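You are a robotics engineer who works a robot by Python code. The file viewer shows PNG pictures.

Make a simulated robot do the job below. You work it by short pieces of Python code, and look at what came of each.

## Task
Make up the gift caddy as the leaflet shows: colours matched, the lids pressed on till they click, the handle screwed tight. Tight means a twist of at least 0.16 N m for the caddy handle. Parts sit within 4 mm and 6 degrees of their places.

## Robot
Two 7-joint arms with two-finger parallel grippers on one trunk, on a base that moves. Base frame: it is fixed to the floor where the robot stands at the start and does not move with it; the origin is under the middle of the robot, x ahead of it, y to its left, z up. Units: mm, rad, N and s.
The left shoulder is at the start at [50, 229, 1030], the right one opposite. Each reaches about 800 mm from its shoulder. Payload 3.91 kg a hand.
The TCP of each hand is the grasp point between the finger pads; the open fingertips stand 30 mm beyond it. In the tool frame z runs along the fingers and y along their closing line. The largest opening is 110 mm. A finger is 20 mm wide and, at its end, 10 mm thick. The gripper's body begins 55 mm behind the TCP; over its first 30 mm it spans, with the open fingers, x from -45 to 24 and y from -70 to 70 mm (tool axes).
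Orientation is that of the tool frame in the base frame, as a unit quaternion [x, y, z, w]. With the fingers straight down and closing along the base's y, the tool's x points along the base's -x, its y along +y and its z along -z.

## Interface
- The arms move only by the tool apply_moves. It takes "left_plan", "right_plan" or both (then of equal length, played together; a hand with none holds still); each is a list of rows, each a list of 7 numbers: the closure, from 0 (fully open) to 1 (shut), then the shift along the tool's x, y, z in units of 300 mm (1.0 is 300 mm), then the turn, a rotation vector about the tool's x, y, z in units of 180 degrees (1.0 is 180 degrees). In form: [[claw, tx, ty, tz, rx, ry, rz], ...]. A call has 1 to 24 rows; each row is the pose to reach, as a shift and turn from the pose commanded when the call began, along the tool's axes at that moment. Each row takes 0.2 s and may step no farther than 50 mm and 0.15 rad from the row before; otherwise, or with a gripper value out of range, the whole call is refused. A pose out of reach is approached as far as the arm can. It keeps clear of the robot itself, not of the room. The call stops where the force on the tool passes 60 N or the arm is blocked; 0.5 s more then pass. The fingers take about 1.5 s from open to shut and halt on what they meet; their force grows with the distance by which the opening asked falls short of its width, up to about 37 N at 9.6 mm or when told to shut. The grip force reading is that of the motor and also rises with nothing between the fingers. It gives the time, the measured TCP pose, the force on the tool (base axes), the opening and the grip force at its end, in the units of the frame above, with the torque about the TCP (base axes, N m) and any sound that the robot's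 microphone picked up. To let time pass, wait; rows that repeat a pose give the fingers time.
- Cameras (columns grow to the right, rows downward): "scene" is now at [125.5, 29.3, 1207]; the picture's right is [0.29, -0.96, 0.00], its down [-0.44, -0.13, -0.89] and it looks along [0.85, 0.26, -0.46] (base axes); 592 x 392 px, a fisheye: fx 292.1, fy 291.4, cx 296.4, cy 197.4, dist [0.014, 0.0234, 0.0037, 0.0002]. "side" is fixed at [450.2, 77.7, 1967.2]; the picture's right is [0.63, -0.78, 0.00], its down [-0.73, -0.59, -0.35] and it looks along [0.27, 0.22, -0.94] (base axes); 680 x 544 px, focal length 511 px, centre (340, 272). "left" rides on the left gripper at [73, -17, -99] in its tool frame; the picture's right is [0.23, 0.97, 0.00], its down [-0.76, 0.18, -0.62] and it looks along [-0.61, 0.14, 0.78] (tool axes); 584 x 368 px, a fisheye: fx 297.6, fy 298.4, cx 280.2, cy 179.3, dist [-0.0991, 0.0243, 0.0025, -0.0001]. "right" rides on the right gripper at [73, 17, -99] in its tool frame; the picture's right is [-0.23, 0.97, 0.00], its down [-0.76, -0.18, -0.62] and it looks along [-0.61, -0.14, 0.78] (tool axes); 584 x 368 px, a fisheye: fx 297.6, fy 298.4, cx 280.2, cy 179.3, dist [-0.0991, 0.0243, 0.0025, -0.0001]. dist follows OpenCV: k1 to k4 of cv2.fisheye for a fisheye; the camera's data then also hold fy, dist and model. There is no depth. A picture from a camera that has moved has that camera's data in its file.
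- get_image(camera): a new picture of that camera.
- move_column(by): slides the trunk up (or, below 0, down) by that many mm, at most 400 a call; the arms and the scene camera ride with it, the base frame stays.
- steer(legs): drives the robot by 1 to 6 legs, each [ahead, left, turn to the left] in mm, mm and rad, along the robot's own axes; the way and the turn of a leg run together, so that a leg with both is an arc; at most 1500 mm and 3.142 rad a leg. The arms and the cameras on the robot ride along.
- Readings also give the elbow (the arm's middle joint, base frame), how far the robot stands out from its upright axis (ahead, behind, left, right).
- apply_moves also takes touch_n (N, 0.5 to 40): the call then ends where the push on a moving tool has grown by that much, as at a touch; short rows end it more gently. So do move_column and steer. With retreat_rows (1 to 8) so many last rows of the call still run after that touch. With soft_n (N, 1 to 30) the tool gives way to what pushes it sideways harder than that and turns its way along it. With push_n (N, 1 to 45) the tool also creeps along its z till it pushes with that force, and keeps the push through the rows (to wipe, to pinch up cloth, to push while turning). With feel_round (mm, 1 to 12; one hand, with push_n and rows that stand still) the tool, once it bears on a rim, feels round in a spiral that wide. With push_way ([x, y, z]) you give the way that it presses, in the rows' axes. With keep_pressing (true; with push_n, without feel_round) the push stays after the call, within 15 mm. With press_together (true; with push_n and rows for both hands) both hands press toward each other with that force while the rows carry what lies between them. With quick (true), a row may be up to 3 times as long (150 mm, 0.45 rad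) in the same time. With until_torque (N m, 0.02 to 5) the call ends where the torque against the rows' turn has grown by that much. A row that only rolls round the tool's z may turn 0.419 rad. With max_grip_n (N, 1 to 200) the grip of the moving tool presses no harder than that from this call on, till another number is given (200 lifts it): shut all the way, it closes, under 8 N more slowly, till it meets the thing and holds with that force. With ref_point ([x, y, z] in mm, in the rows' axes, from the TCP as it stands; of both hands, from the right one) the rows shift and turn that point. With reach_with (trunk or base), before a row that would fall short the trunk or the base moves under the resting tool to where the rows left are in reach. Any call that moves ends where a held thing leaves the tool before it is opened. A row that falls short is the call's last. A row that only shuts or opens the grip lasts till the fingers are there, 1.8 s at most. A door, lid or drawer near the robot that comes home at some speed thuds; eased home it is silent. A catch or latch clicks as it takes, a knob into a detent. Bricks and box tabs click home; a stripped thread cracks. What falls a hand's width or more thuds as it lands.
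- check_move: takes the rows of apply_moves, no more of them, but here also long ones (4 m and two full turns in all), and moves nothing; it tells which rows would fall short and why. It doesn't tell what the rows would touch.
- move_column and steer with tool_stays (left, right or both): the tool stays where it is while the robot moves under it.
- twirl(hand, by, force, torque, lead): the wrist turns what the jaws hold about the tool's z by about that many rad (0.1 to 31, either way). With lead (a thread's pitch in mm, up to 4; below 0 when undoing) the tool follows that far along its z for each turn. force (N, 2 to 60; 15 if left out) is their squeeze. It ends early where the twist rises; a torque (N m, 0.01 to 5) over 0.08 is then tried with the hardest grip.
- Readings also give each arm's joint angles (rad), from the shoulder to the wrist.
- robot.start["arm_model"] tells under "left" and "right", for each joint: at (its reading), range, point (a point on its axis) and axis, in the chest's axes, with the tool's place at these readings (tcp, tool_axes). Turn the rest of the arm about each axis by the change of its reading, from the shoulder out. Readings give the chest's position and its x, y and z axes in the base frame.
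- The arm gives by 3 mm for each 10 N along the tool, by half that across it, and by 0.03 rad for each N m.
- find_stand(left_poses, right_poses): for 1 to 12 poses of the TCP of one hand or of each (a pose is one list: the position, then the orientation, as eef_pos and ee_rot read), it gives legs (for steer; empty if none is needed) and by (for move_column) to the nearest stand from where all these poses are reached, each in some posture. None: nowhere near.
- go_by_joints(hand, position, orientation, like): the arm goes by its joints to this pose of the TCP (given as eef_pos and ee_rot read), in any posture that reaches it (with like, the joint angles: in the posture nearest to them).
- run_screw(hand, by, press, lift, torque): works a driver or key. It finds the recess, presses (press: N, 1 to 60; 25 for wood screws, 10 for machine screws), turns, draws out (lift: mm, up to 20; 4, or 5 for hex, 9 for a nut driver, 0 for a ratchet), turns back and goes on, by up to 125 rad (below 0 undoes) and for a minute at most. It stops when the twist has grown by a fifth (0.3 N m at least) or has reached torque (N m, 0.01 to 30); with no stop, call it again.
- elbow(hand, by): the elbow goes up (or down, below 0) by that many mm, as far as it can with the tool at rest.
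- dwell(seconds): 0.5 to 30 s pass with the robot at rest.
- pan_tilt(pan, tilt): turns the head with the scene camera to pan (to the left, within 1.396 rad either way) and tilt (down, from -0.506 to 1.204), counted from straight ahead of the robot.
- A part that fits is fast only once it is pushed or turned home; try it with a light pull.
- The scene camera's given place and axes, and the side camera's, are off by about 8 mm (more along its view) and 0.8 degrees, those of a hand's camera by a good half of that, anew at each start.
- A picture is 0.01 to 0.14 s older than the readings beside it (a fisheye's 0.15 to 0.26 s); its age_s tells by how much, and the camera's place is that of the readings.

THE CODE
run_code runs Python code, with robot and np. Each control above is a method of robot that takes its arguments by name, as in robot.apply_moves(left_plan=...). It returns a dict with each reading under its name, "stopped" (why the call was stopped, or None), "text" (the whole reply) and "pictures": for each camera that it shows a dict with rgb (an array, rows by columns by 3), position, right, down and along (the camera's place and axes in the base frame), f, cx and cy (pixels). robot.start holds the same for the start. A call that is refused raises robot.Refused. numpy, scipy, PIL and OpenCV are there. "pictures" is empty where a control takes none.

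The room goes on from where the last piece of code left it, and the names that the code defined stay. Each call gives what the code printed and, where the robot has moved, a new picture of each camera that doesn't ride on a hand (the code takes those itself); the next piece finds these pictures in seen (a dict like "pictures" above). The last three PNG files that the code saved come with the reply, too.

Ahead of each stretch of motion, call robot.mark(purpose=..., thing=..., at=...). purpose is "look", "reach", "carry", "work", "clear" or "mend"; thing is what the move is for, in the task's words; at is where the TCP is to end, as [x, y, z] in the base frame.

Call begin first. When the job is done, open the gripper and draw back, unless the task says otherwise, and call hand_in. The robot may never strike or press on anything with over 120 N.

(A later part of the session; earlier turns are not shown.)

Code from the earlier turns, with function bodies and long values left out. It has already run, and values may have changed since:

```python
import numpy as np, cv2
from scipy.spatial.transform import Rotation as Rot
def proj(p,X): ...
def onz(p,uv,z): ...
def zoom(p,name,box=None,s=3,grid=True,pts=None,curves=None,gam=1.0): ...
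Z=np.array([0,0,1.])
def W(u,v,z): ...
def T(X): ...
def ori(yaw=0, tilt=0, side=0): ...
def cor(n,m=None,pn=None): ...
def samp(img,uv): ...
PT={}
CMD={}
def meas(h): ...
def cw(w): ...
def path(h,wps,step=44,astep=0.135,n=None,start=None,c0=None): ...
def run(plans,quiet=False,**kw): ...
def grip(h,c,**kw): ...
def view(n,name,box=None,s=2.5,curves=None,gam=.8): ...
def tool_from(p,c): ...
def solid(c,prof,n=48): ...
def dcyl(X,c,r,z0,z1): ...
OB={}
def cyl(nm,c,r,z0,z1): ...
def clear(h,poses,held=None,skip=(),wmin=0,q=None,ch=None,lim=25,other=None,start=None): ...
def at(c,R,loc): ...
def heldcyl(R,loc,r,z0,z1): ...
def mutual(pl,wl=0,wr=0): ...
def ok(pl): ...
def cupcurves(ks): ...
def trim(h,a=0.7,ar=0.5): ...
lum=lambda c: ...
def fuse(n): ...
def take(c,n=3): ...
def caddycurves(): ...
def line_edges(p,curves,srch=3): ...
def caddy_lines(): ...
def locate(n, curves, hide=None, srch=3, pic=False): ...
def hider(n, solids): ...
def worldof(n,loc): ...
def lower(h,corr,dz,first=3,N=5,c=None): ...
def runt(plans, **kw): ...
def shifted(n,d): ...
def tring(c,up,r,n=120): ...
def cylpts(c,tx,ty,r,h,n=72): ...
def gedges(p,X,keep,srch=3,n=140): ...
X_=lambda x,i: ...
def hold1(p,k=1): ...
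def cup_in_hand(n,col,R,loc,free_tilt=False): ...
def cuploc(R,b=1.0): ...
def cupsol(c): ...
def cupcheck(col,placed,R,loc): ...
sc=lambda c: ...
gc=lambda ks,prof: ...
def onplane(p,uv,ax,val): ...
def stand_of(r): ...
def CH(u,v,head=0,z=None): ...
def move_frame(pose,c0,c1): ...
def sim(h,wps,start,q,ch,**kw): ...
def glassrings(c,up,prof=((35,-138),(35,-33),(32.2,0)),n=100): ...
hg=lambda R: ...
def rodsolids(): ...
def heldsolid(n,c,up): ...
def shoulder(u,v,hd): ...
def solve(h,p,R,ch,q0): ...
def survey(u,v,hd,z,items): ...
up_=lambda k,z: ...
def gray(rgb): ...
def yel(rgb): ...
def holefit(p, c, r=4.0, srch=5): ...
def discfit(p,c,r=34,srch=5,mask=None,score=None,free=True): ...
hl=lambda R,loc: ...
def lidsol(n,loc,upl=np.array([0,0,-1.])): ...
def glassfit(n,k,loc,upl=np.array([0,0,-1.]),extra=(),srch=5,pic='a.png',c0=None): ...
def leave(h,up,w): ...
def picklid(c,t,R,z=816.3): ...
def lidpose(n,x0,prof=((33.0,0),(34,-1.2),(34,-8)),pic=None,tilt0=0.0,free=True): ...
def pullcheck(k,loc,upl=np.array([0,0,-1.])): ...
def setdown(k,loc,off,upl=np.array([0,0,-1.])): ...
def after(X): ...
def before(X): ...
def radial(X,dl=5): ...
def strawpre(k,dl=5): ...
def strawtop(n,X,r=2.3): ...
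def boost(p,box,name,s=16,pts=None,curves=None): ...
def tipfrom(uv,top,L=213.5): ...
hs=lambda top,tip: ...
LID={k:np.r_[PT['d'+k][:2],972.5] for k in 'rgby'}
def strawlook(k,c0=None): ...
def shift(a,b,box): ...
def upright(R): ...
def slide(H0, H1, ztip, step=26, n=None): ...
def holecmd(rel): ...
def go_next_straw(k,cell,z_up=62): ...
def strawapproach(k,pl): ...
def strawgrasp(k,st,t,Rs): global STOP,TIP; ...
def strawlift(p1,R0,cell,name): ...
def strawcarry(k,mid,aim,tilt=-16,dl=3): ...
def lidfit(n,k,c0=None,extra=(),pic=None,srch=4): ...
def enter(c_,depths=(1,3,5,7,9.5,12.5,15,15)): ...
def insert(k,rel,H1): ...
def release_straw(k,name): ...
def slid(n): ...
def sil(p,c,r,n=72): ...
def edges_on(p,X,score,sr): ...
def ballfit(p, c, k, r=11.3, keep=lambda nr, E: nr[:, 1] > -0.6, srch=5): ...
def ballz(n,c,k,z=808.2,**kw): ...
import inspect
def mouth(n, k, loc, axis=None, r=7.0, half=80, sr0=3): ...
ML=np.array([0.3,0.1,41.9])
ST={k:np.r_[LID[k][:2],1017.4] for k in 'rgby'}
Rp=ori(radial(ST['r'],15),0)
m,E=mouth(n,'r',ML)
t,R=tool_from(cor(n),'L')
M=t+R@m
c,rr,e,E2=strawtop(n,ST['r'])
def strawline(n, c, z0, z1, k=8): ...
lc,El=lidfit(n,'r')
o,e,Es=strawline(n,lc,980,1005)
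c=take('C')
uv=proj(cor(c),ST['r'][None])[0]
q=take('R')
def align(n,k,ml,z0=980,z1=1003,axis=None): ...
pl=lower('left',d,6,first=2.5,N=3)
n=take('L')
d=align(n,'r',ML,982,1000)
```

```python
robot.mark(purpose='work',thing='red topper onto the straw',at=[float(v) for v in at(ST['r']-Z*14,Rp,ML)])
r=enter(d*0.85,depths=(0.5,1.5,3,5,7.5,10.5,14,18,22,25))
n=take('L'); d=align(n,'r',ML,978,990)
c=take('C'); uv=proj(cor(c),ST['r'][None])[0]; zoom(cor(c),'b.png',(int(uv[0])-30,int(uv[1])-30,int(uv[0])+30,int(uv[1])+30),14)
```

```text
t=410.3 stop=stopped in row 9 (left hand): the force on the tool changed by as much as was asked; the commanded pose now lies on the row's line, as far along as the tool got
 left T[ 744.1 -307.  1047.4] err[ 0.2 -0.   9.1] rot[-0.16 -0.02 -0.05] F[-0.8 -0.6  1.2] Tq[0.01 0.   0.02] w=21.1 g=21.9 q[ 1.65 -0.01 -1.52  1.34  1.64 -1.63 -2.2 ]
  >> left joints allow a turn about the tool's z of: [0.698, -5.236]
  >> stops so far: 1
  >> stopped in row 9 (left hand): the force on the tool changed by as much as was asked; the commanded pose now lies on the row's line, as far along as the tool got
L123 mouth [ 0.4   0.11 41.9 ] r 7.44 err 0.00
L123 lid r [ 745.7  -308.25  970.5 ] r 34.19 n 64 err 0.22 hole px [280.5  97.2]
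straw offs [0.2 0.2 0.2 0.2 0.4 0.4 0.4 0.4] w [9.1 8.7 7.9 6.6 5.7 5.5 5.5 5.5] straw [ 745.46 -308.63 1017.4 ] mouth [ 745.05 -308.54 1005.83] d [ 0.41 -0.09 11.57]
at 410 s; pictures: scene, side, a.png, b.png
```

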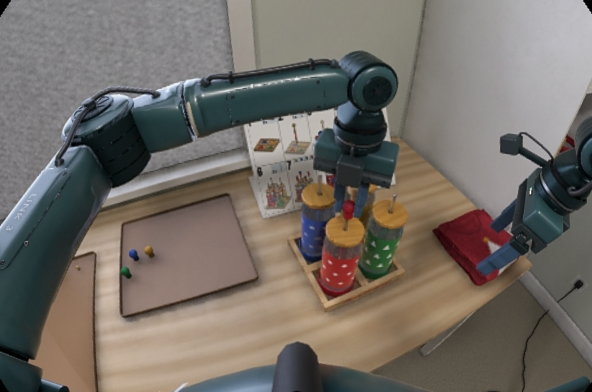

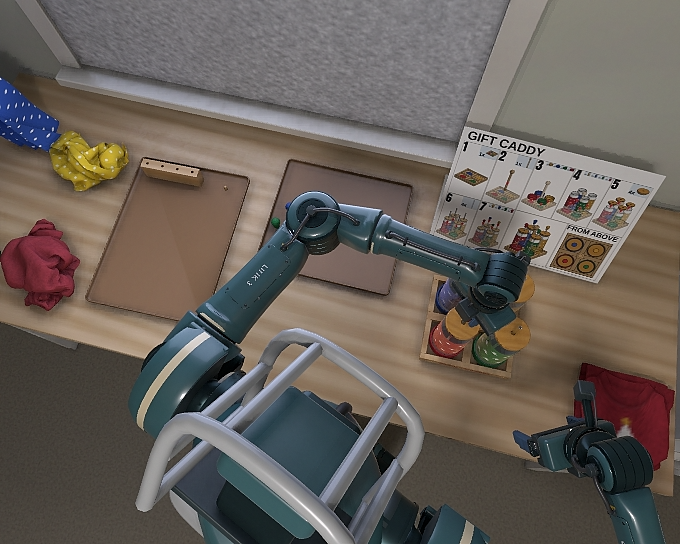

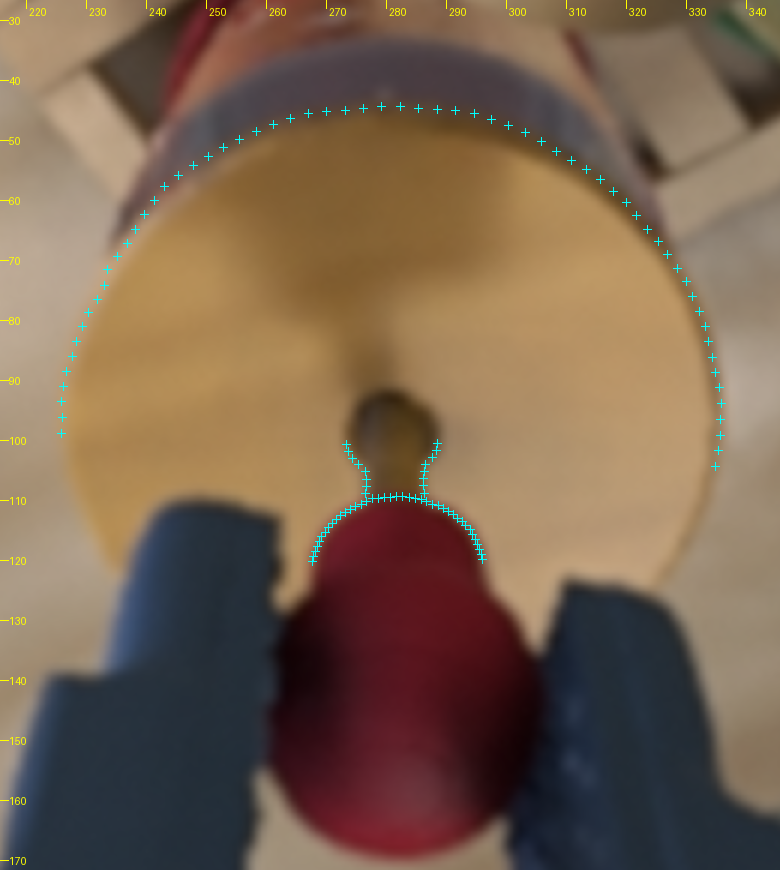

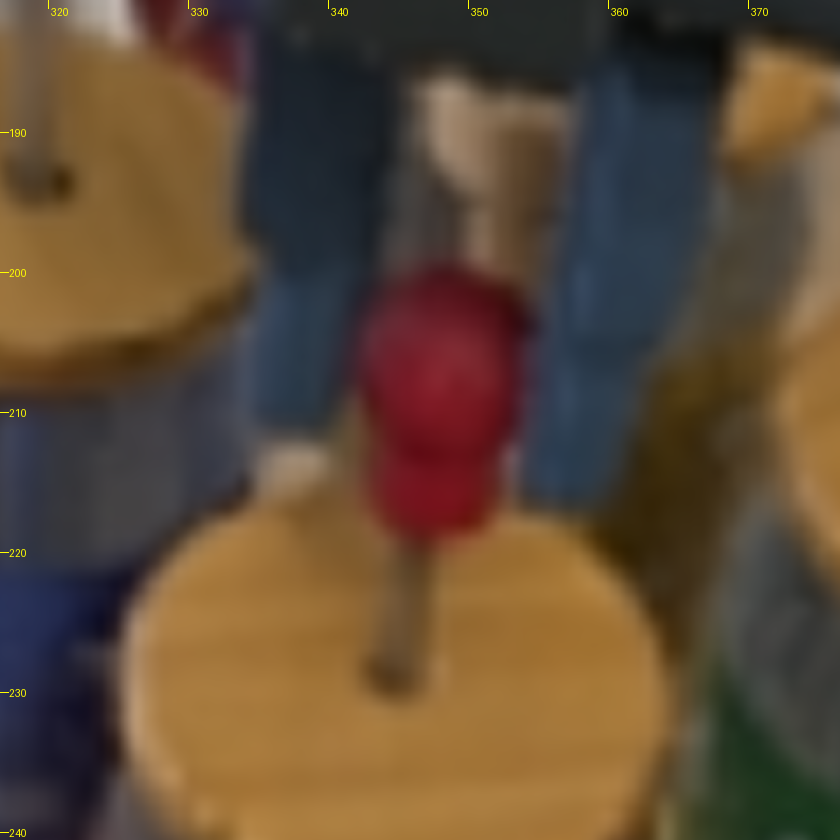

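```python
z_touch=meas('left')[0][2]
p0,R0=CMD['left']
r=run({'left':[(p0,R0,1.0)]*4},push_n=9)
print(r['text']); print('sunk',z_touch-meas('left')[0][2])
n=take('L'); d=align(n,'r',ML,978,990)
```

```text
t=411.5 stop=None
 left T[ 745.3 -308.  1047.5] err[ 1.3 -1.1 -0.5] rot[-0.48 -0.07 -0.05] F[-0.9  0.2  8.3] Tq[-0.   -0.03  0.01] w=21.1 g=21.7 q[ 1.65 -0.01 -1.52  1.34  1.63 -1.63 -2.2 ]
  >> left joints allow a turn about the tool's z of: [0.698, -5.236]
  >> stops so far: 1
time_s: 411.5
left_eef_pos: [804.6, 54.1, 1047.5]
left_ee_rot: [0.984, -0.18, 0.003, 0.003]
left_contact_force: [-0.9, -0.2, 8.3]
left_mean force: [0.17, 0.15, 7.76]
left_wrist_torque: [0.01, -0.03, 0.01]
left_width: 21.1
left_finger_force: 21.7
left_joint angles: [1.649, -0.012, -1.525, 1.335, 1.634, -1.628, -2.203]
left_elbow: [703.7, 337.9, 1217.5]
right_eef_pos: [704.3, -164.2, 1065.4]
right_ee_rot: [0.888, 0.442, 0.115, -0.057]
right_contact_force: [-0.6, -0.3, -0.2]
right_mean force: [0.1, -0.1, -0.34]
right_wrist_torque: [0.01, -0.01, -0.02]
right_width: 87.8
right_finger_force: 0.1
right_joint angles: [1.449, 1.511, -1.218, 2.325, -1.405, 1.487, -0.049]
right_elbow: [473.2, -419.4, 1194.5]
left joints allow a turn about the tool's z of: [0.698, -5.236]
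trunk travel left (down, up): [-412.0, 91.0]
robot x, y, heading: [357.4, 116.6, 0.053]
stands out: [541.0, 295.0, 295.0, 601.0]
chest position: [355.9, 114.8, 1191.7]
chest axes: [[0.9987, 0.0507, 0.0005], [-0.0507, 0.9987, -0.0001], [-0.0005, 0.0, 1.0]]
head pan, tilt: [0.0, 0.752]
stops so far: 1
sunk -0.09999999999990905
L124 mouth [ 0.39  0.12 41.9 ] r 7.45 err 0.00
L124 lid r [ 746.36 -308.84  970.5 ] r 34.33 n 67 err 0.21 hole px [280.5  97.2]
straw offs [ 0.  -0.   0.   0.   0.1  0.1  0.1  0.2] w [8.9 8.4 7.7 6.3 5.8 5.7 5.7 5.8] straw [ 746.27 -308.97 1017.4 ] mouth [ 745.62 -308.94 1005.7 ] d [ 0.66 -0.03 11.7 ]
at 412 s; pictures: scene, side, a.png
```

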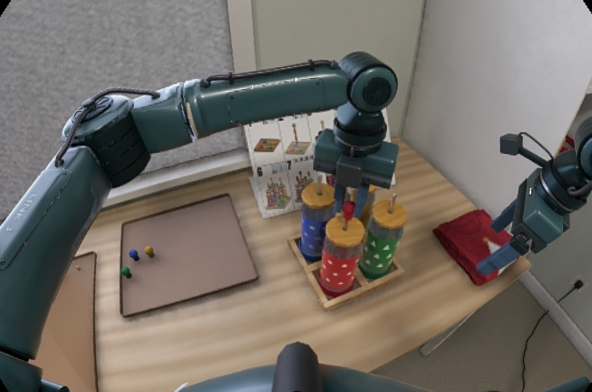

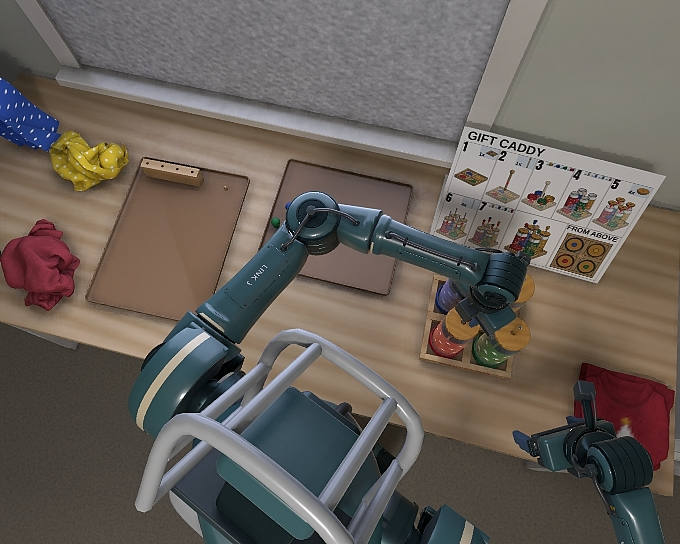

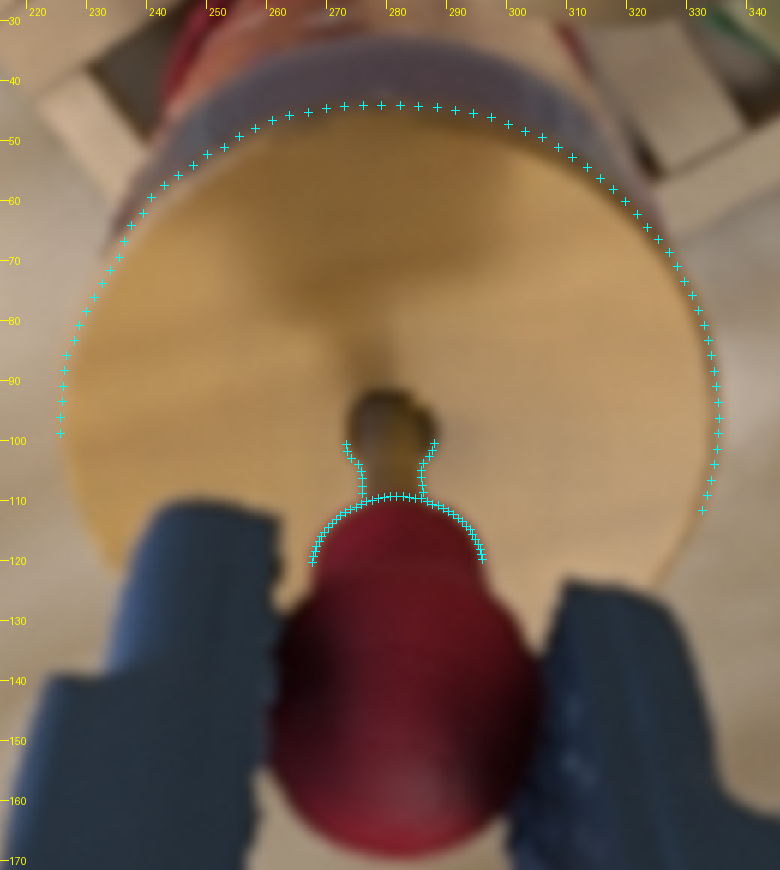

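```python
p0,R0=CMD['left']
robot.mark(purpose='clear',thing='red topper',at=[float(v) for v in p0+Z*42])
r=run({'left':[(p0+Z*1.8,R0,1.0),(p0+Z*1.8,R0,cw(36))]})
n1=take('L')
r=run({'left':[(p0+Z*14,R0,cw(36)),(p0+Z*32,R0,cw(36)),(p0+Z*42,R0,cw(36)),(p0+Z*42,R0,cw(36))]})
n=take('L'); zoom(cor(n1),'c.png',(220,30,350,180),6); zoom(cor(n),'a.png',(220,10,350,160),6)
c=take('C'); uv=proj(cor(c),ST['r'][None])[0]; zoom(cor(c),'b.png',(int(uv[0])-30,int(uv[1])-30,int(uv[0])+30,int(uv[1])+30),14)
```

```text
t=412.2 stop=None
 left T[ 744.8 -306.4 1044.8] err[ 0.9  0.5 -5. ] rot[-0.48 -0.07 -0.05] F[-0.2 -0.  -0.2] Tq[0.03 0.01 0.  ] w=36.1 g=0.3 q[ 1.65 -0.01 -1.53  1.34  1.63 -1.62 -2.2 ]
  >> left joints allow a turn about the tool's z of: [0.698, -5.236]
  >> stops so far: 1
t=413.2 stop=None
 left T[ 744.4 -307.1 1085. ] err[ 0.4 -0.2 -5. ] rot[-0.48 -0.07 -0.05] F[-0.5  0.1  0. ] Tq[ 0.02 -0.03  0.02] w=36.1 g=0.1 q[ 1.7  -0.02 -1.47  1.31  1.67 -1.7  -2.21]
  >> left joints allow a turn about the tool's z of: [0.698, -5.236]
  >> stops so far: 1
at 413 s; pictures: scene, side, c.png, a.png, b.png
```

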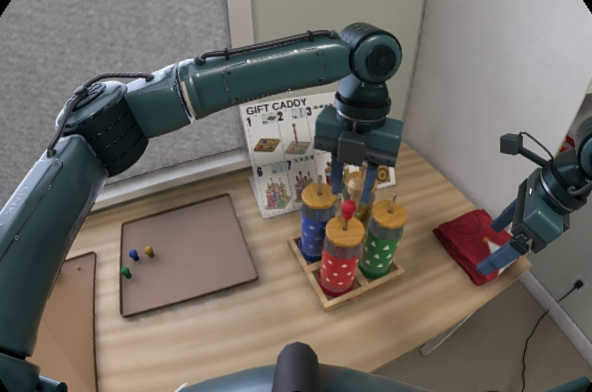

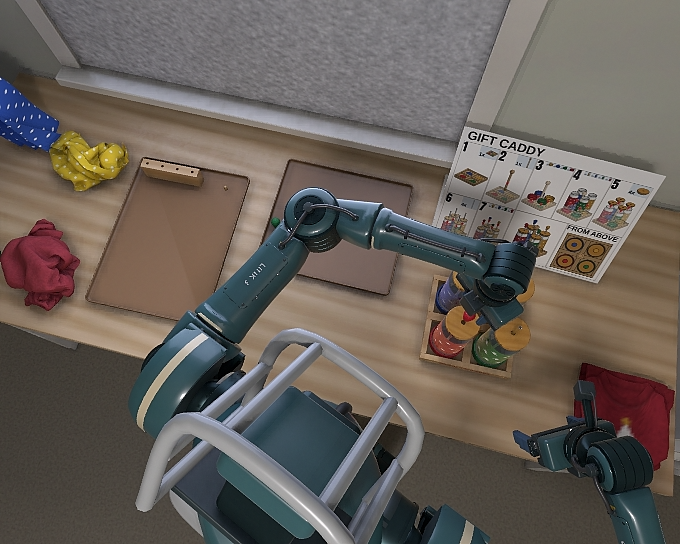

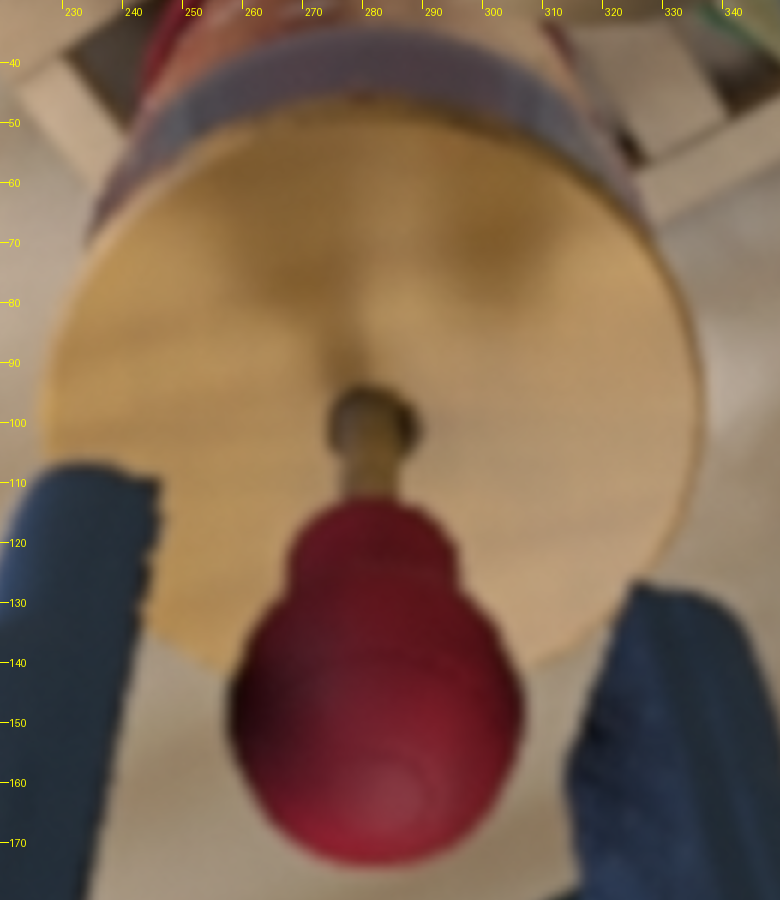

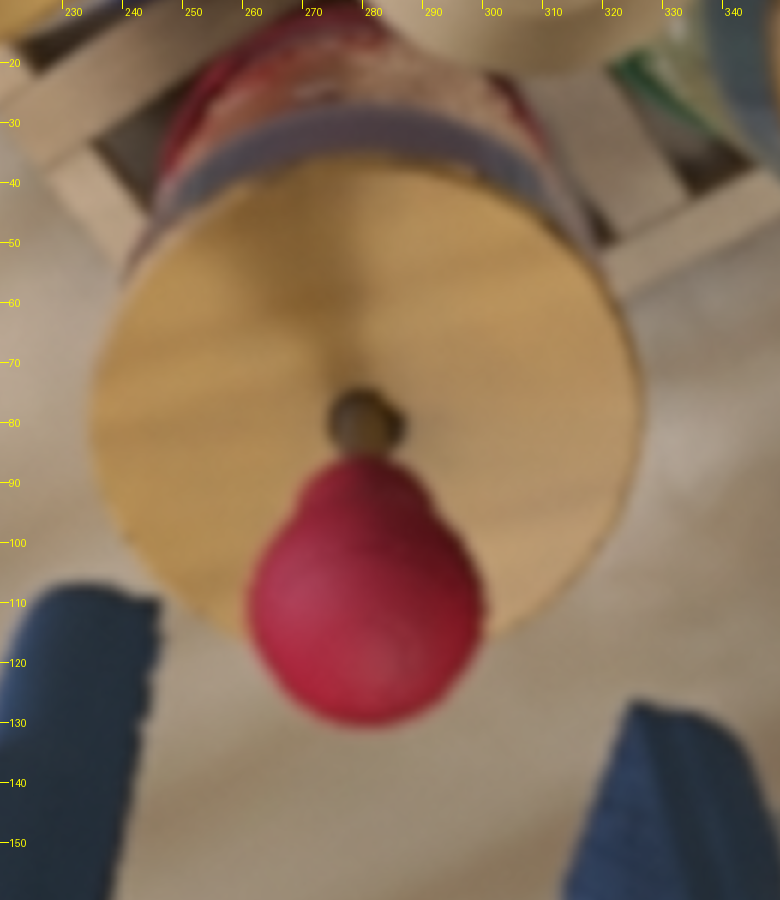

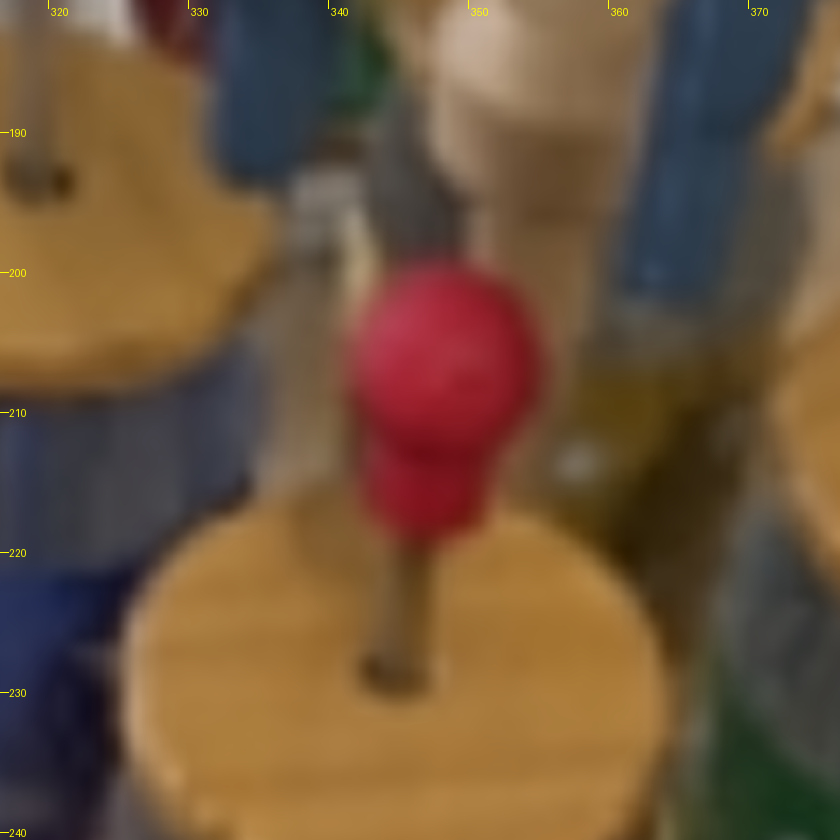

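```python
def seated(n,k):
    t,R=tool_from(cor(n),'L'); lc,_=lidfit(n,k,extra=[solid(T(LID[k])[:2]*0,[(11.5,1017),(11.5,1039)],24)+np.r_[LID[k][:2],0]])
    m,E=mouth(n,k,R.T@(np.r_[lc[:2],1005.6]-t),axis=R.T@-Z,half=60); M=t+R@m
    X,E2=ballz(n,np.r_[lc[:2],1028.3],k,z=1028.3); print('mouth-lid',T(M-lc).round(2),'ball-lid',T(X-lc).round(2),'lean deg %.1f'%np.degrees(np.linalg.norm((X-M)[:2])/22.7))
    return np.r_[E,E2]
E=seated(n1,'r'); E=seated(n,'r')
pm,Rm=meas('left'); CMD['left']=(pm+Z*0.6,Rm)
cyl('tpr',T(LID['r'])[:2],11.5,1005,1040)
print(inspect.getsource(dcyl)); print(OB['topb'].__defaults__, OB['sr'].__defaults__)
```

```text
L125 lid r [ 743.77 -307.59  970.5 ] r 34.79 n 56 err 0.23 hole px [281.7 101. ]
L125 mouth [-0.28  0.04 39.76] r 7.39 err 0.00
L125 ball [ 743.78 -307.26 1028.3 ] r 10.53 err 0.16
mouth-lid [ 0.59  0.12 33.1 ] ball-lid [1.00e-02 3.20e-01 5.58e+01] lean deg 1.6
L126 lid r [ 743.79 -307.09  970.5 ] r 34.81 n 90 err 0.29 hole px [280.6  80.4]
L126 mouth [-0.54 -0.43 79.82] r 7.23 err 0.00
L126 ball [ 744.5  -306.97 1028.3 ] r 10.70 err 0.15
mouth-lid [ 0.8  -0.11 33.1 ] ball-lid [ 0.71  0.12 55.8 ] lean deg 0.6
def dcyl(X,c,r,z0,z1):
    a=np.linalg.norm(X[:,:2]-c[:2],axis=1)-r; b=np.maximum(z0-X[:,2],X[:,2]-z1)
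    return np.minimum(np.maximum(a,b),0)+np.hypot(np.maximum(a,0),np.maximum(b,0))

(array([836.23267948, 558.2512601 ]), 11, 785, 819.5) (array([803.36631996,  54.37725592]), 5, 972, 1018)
at 413 s; pictures: none, as the robot has not moved
```

```python
cyl('tpr',LID['r'][:2],11.5,1005,1040)
Rt=ori(-145,0); bc=PT['tb'].copy(); print(T(bc)); bc[2]=808.2
p0,R0=CMD['left']; pre=bc+Z*58
mid=W(860,-110,1075)
pl=path('left',[(p0+Z*6+(mid-p0)*.15,R0,cw(36),25),(mid,Rot.from_matrix([R0,Rt]).mean(weights=[.6,.4]).as_matrix(),cw(34),120),(pre+Z*40,Rt,cw(34),35),(pre,Rt,cw(34),0)]); pl+=[pl[-1]]*2
g=[(bc+Z*18.5,Rt,cw(32))]
clear('left',pl+g,wmin=0); ok({'left':pl+g}); print([T(p[0]).round().tolist() for p in pl])
```

```text
[997.01630038 129.95407032 808.10873118]
left 18 rows; ik err 0.0 q [ 1.24  0.98 -1.63  1.24  1.5  -1.19 -1.85] limit margin [1.26 0.42 0.93 0.8  1.18 0.3  0.79] elbow [ 769.  290. 1129.]
    [(5.1, 'finger', 'topb', 17), (8.1, 'finger', 'topy', 17), (10.7, 'finger', 'table', 17), (10.9, 'finger', 'topg', 17), (17.1, 'finger', 'tpr', 0)]
every row is in reach
[[756.0, -287.0, 1088.0], [778.0, -250.0, 1088.0], [799.0, -213.0, 1084.0], [821.0, -177.0, 1080.0], [842.0, -140.0, 1072.0], [863.0, -105.0, 1060.0], [882.0, -70.0, 1043.0], [901.0, -37.0, 1024.0], [920.0, -5.0, 1001.0], [938.0, 26.0, 979.0], [956.0, 58.0, 957.0], [974.0, 90.0, 934.0], [991.0, 120.0, 911.0], [997.0, 130.0, 881.0], [997.0, 130.0, 866.0], [997.0, 130.0, 866.0], [997.0, 130.0, 866.0]]
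at 413 s; pictures: scene, side
```

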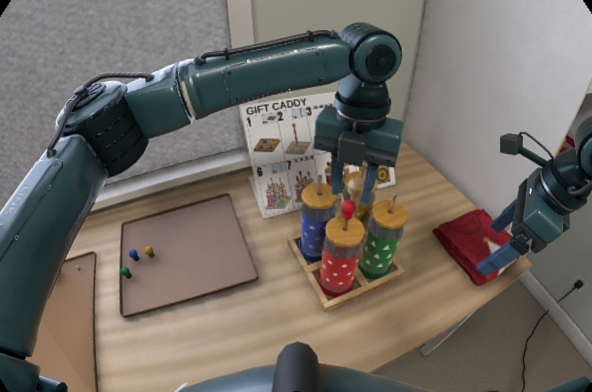

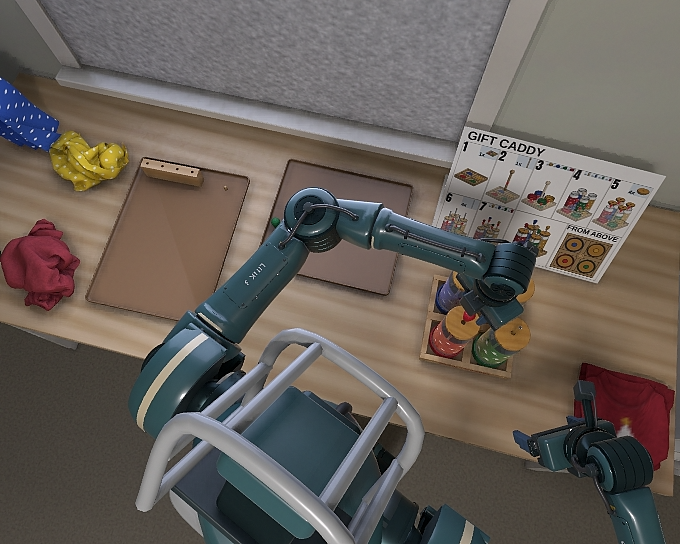

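```python
robot.mark(purpose='reach',thing='blue topper',at=[float(v) for v in bc+Z*18.5])
r=run({'left':pl})
n=take('L'); X,E=ballz(n,bc,'b'); t,R=tool_from(cor(n),'L'); print('ball-tool',T(X-t).round(2),'tool frame',(R.T@(X-t)).round(2),'cmd-tool',T(CMD['left'][0]-t).round(2))
Xy,Ey=ballz(n,PT['ty'],'y'); Xg,Eg=ballz(n,PT['tg'],'g')
zoom(cor(n),'a.png',(150,20,420,200),4,pts=np.r_[E,Ey,Eg])
```

```text
t=416.7 stop=None
 left T[997.8 132.7 866.6] err[0.7 2.7 0.4] rot[ 0.21  0.25 -0.12] F[0.5 0.2 0. ] Tq[ 0.04  0.03 -0.02] w=34.2 g=0.1 q[ 1.31  1.03 -1.62  1.31  1.51 -1.27 -1.83]
  >> left joints allow a turn about the tool's z of: [1.047, -4.712]
  >> stops so far: 1
L127 ball [998.42 131.29 808.2 ] r 10.84 err 0.12
ball-tool [  0.91  -1.04 -59.33] tool frame [ 0.18  1.73 59.32] cmd-tool [-0.5  -2.37 -1.33]
L127 ball [993.69  87.31 808.2 ] r 11.41 err 0.10
L127 ball [950.42 155.4  808.2 ] r 10.57 err 0.15
at 417 s; pictures: scene, side, a.png
```

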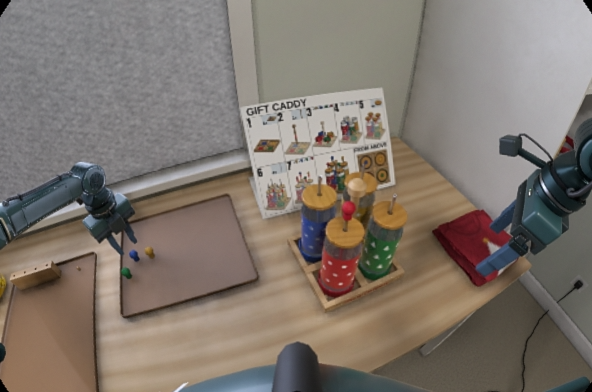

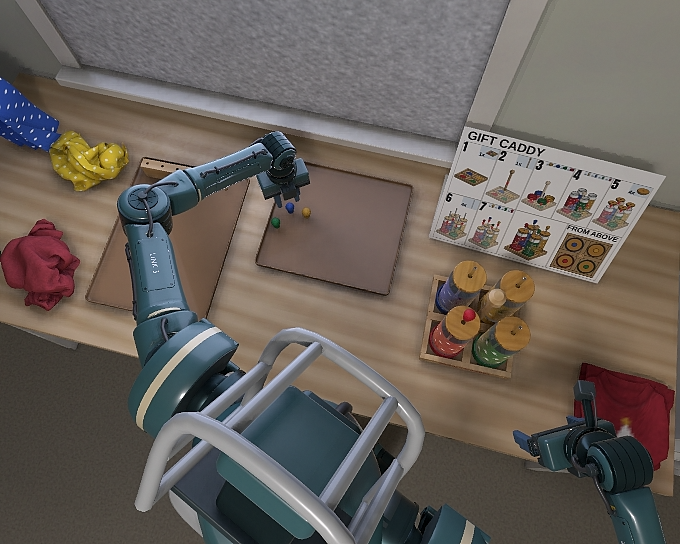

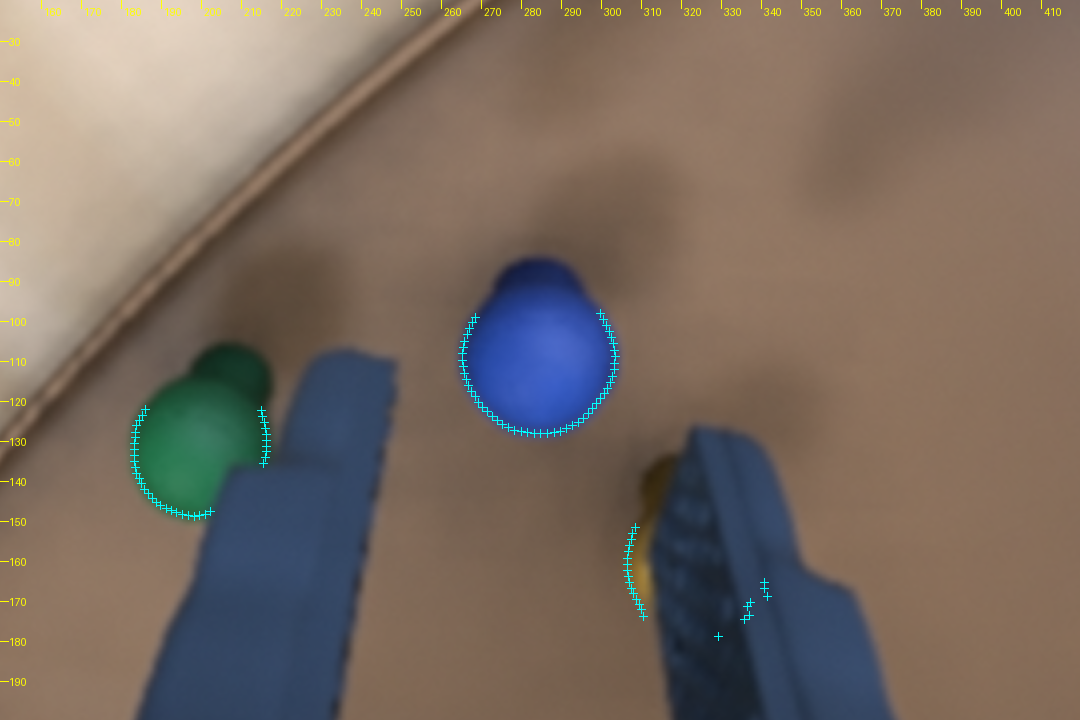

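```python
p0,R0=CMD['left']; bc=X.copy()
tgt=W(997.8,129.9,826.6)
pl=path('left',[(np.r_[tgt[:2],p0[2]-12],R0,cw(34),5),(tgt,R0,cw(32),0)],step=16); pl=pl+[pl[-1]]
r=run({'left':pl})
n=take('L'); X,E=ballz(n,bc,'b'); t,R=tool_from(cor(n),'L'); print('ball-tool',T(X-t).round(2),'tool frame',(R.T@(X-t)).round(2))
m0,E0=mouth(n,'b',[0,0,t[2]-785.3])
zoom(cor(n),'a.png',(200,70,360,200),6,pts=np.r_[E,E0])
```

```text
t=417.9 stop=None
 left T[998.1 131.8 829.3] err[0.3 1.9 2.7] rot[0.8  0.06 0.04] F[-0.3  0.1 -0.6] Tq[ 0.01 -0.02 -0.02] w=32.4 g=0.1 q[ 1.24  0.98 -1.63  1.23  1.49 -1.2  -1.84]
  >> left joints allow a turn about the tool's z of: [1.047, -4.712]
  >> stops so far: 1
L128 ball [997.87 130.49 808.2 ] r 10.77 err 0.18
ball-tool [  0.13  -0.49 -21.62] tool frame [-0.33  0.71 21.61]
L128 mouth [-0.45  0.89 44.52] r 7.47 err 0.02
at 418 s; pictures: scene, side, a.png
```

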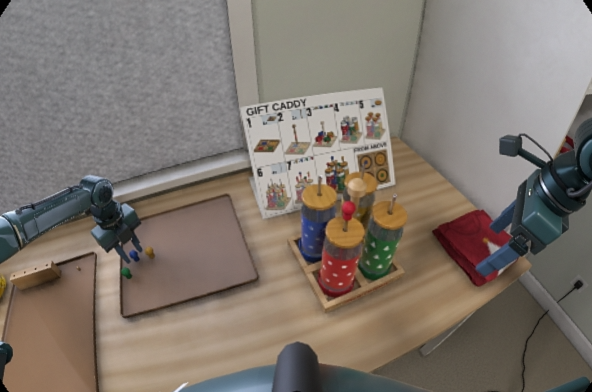

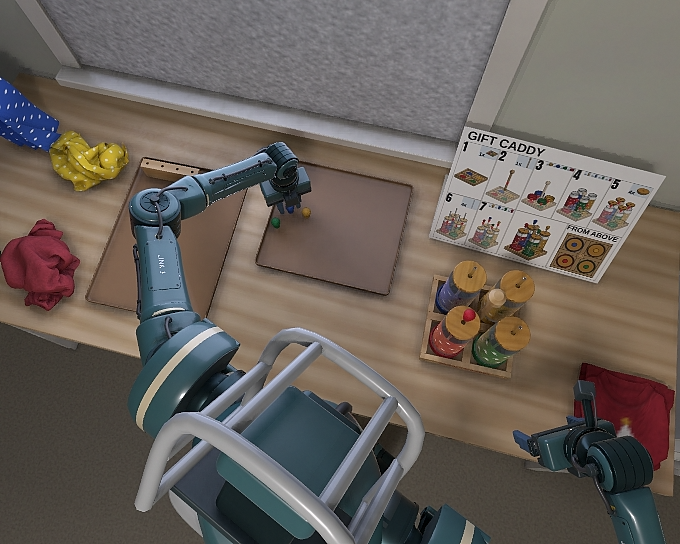

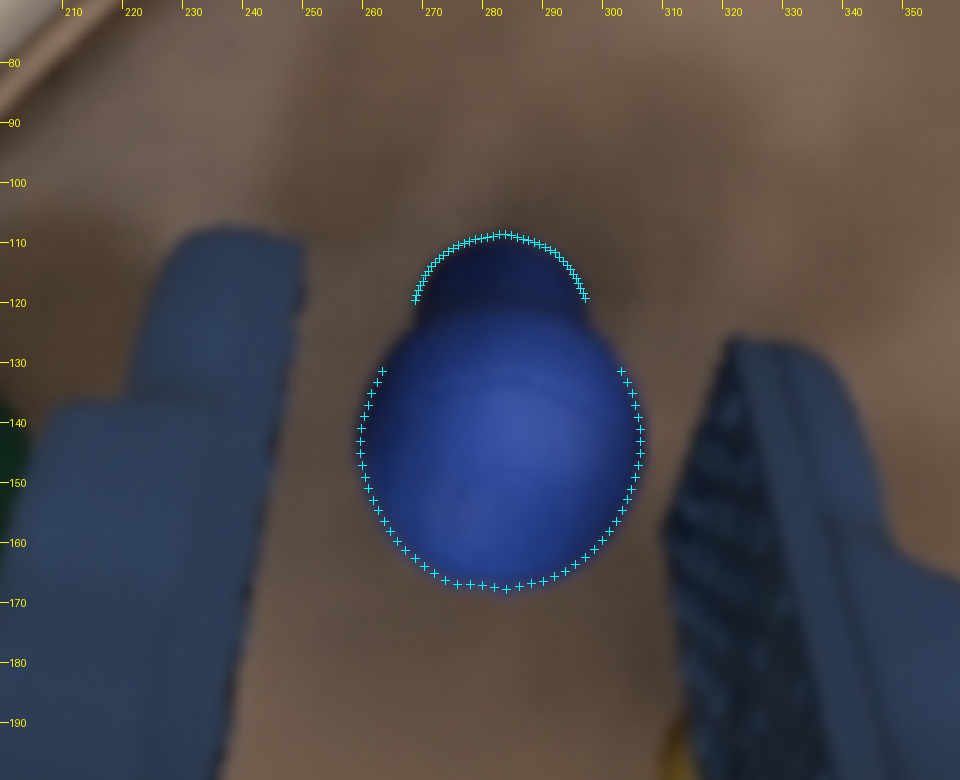

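```python
nb=n; r=grip('left',1.0,max_grip_n=22)
n=take('L'); t,R=tool_from(cor(n),'L'); m1,E=mouth(n,'b',[0,0,t[2]-785.3]); Rgrip=R.copy()
print('sleeve axis in tool',(R.T@-Z).round(4))
zoom(cor(n),'a.png',(200,70,360,200),6,pts=E)
OB.pop('topb',None); ML=m1.copy(); ax=R.T@-Z
Rp=ori(radial(ST['b'],15),0); Rp=Rot.align_vectors([-Z],[Rp@ax])[0].as_matrix()@Rp; p0,R0=CMD['left']
hov=at(ST['b']+Z*16,Rp,ML); mid=W(905,-110,1085)
pl=path('left',[(p0+Z*60,R0,1.0,22),(mid,Rot.from_matrix([R0,Rp]).mean(weights=[.4,.6]).as_matrix(),1.0,90),(hov+Z*12,Rp,1.0,12),(hov,Rp,1.0,0)]); pl+=[pl[-1]]*2
held=heldcyl(np.eye(3),np.array([0,0,0.]),11,10,45)
clear('left',pl,held=held,wmin=21); ok({'left':pl+[(at(ST['b']-Z*13,Rp,ML),Rp,1.0)]}); print([T(p[0]).round().tolist() for p in pl])
```

```text
t=418.9 stop=None
 left T[998.1 131.6 829.3] err[0.3 1.7 2.7] rot[ 0.69 -0.06  0.04] F[-0.5 -0.1 -0.2] Tq[0.02 0.   0.01] w=21.4 g=22.0 q[ 1.24  0.98 -1.63  1.23  1.49 -1.2  -1.84]
  >> left joints allow a turn about the tool's z of: [1.047, -4.712]
  >> stops so far: 1
L129 mouth [-0.88 -0.11 44.56] r 7.48 err 0.01
sleeve axis in tool [-0.0075  0.0095  0.9999]
left 17 rows; ik err 0.0 q [ 1.68 -0.04 -1.5   0.96  1.61 -1.69 -2.39] limit margin [1.27 0.36 0.95 0.92 1.22 0.29 0.61] elbow [ 776.  -17. 1231.]
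    [(7.5, 'held', 'table', 0), (11.5, 'finger', 'topy', 0), (15.7, 'held', 'sb', 14), (19.1, 'held', 'topy', 1), (19.7, 'finger', 'topg', 0), (22.5, 'finger', 'table', 0)]
every row is in reach
[[998.0, 130.0, 850.0], [995.0, 122.0, 892.0], [983.0, 91.0, 919.0], [970.0, 59.0, 946.0], [958.0, 27.0, 972.0], [946.0, -5.0, 998.0], [933.0, -37.0, 1025.0], [921.0, -70.0, 1049.0], [908.0, -107.0, 1069.0], [894.0, -146.0, 1081.0], [881.0, -187.0, 1087.0], [869.0, -228.0, 1088.0], [856.0, -269.0, 1089.0], [846.0, -302.0, 1089.0], [844.0, -308.0, 1078.0], [844.0, -308.0, 1078.0], [844.0, -308.0, 1078.0]]
at 419 s; pictures: scene, side, a.png
```

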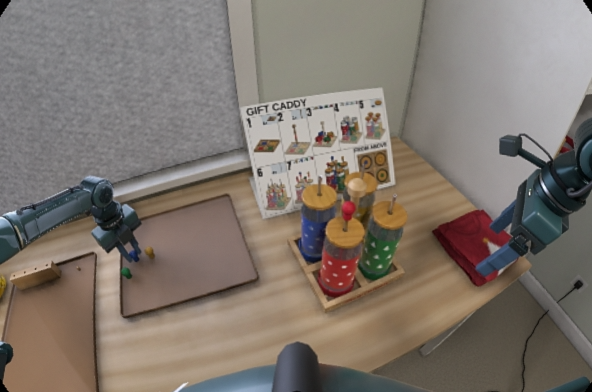

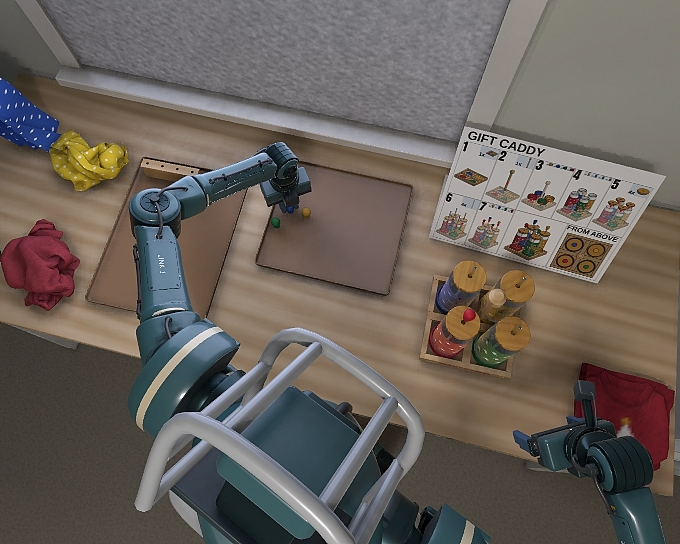

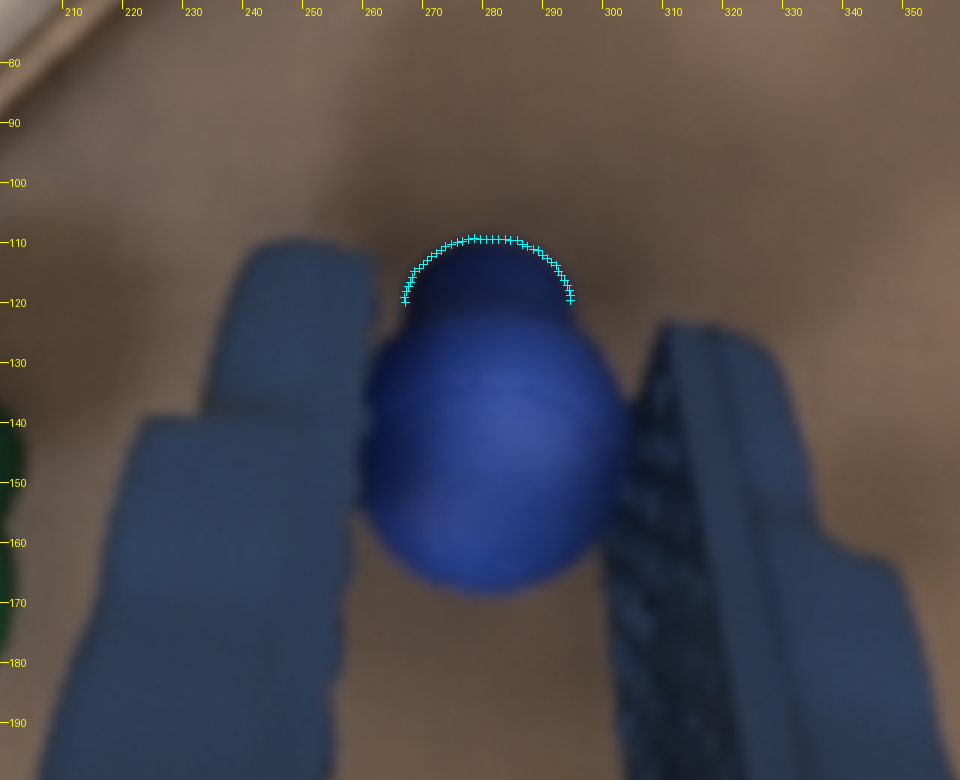

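```python
robot.mark(purpose='carry',thing='blue topper',at=[float(v) for v in at(ST['b']-Z*12,Rp,ML)])
r=run({'left':pl})
n=take('L'); d=align(n,'b',ML,982,1008)
zoom(cor(n),'b.png',(250,70,320,140),12)
```

```text
t=422.4 stop=None
 left T[ 843.3 -307.1 1077.5] err[-1.   0.5 -0.5] rot[ 0.61  0.19 -0.06] F[-0.2 -0.   0.6] Tq[0.04 0.02 0.  ] w=21.4 g=21.7 q[ 1.69 -0.05 -1.51  0.94  1.62 -1.7  -2.4 ]
  >> left joints allow a turn about the tool's z of: [0.524, -5.411]
  >> stops so far: 1
L130 mouth [-0.65 -0.19 44.56] r 7.29 err 0.02
L130 lid b [ 843.54 -308.22  970.5 ] r 34.97 n 71 err 0.25 hole px [284.   83.2]
straw offs [-0.3 -0.6 -0.6 -0.5 -0.5 -0.5 -0.6 -0.6] w [7.8 6.2 5.9 5.8 5.8 5.8 5.7 5.7] straw [ 843.76 -307.74 1017.4 ] mouth [ 843.94 -306.7  1032.36] d [ -0.18  -1.04 -14.96]
at 422 s; pictures: scene, side, a.png, b.png
```

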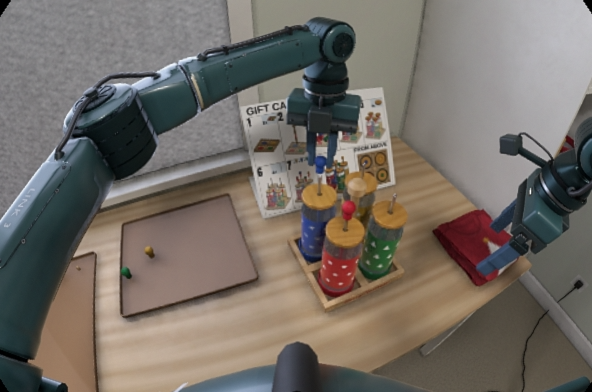

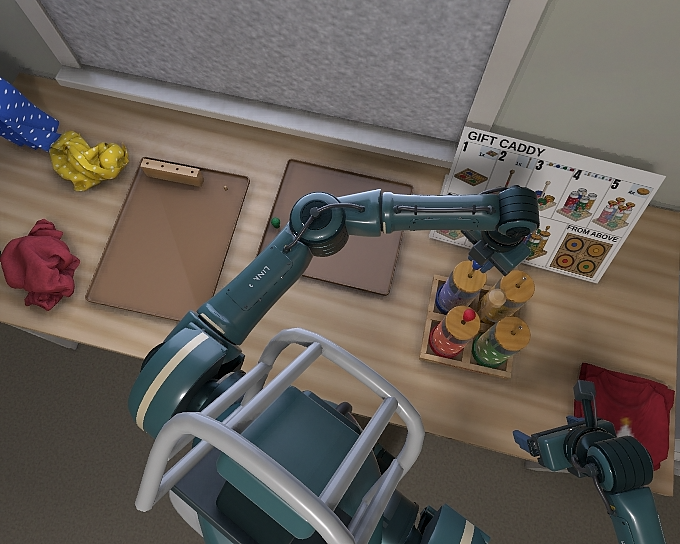

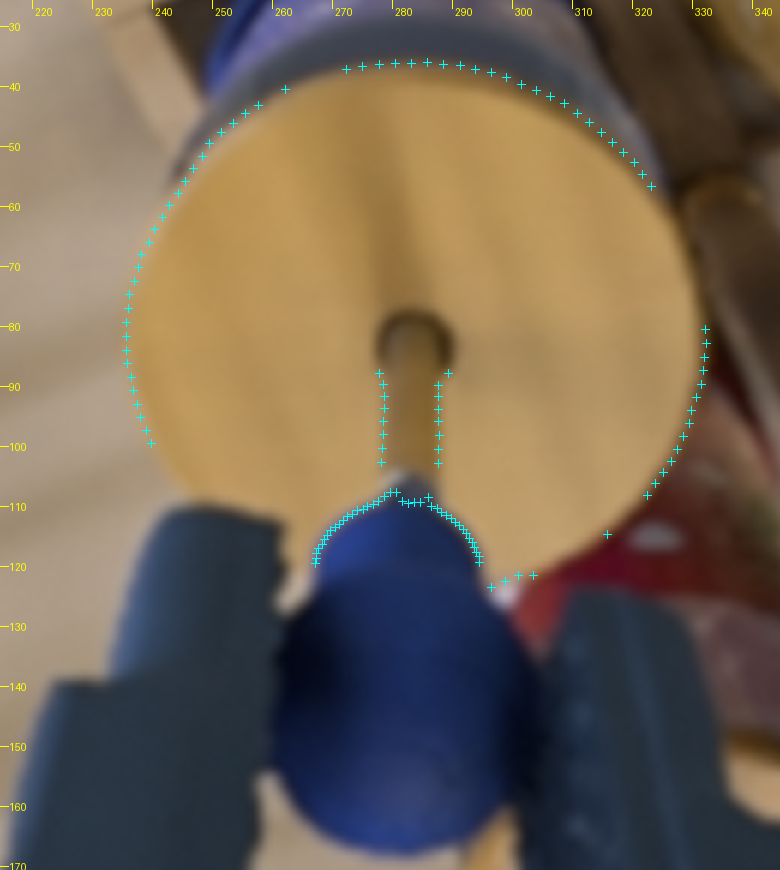

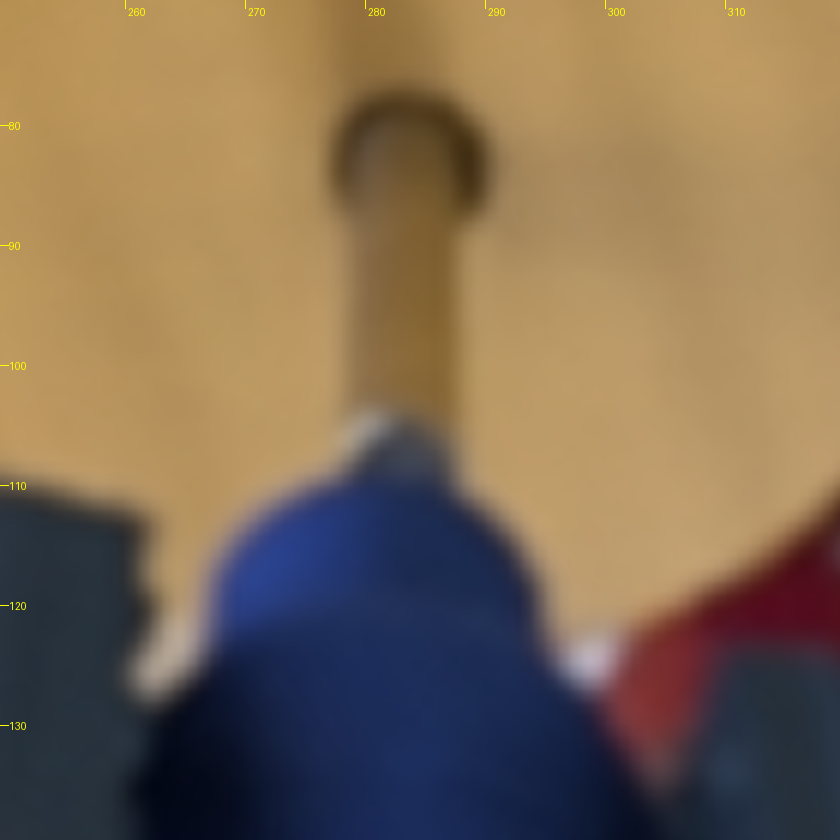

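```python
p=cor(n); t,R=tool_from(p,'L'); M=t+R@ML; Xn=onz(p,np.array([[282.9,103.4]]),1017.4)[0]; v=Xn-p['position']; v[2]=0; v/=np.linalg.norm(v); S2=Xn+2.9*v
print('tip from its near edge',T(S2).round(2),'d',T(S2-M).round(2))
pl=lower('left',W(-0.5,-0.7,0)-W(0,0,0),11.8,first=4.5,N=3); r=run({'left':pl+[pl[-1]]*2})
n=take('L'); d=align(n,'b',ML,982,1000)
```

```text
tip from its near edge [1201.94  409.18  896.48] d [ 358.25  715.8  -135.88]
t=423.5 stop=None
 left T[ 843.7 -308.4 1065.3] err[-0.1 -0.1 -0.9] rot[ 0.61  0.19 -0.06] F[ 0.1 -0.2  0. ] Tq[-0.   -0.01 -0.01] w=21.4 g=21.6 q[ 1.67 -0.05 -1.52  0.95  1.61 -1.68 -2.39]
  >> left joints allow a turn about the tool's z of: [0.524, -5.411]
  >> stops so far: 1
L131 mouth [-0.82 -0.17 44.56] r 7.36 err 0.00
L131 lid b [ 844.24 -307.97  970.5 ] r 34.98 n 55 err 0.32 hole px [281.8  89.5]
straw offs [-0.5 -0.7 -0.7 -0.7 -0.7 -0.7 -0.7 -0.7] w [7.2 6.  5.8 5.8 5.8 5.7 5.7 5.7] straw [ 844.52 -307.39 1017.4 ] mouth [ 844.43 -307.97 1021.  ] d [ 0.09  0.58 -3.6 ]
at 424 s; pictures: scene, side, a.png
```

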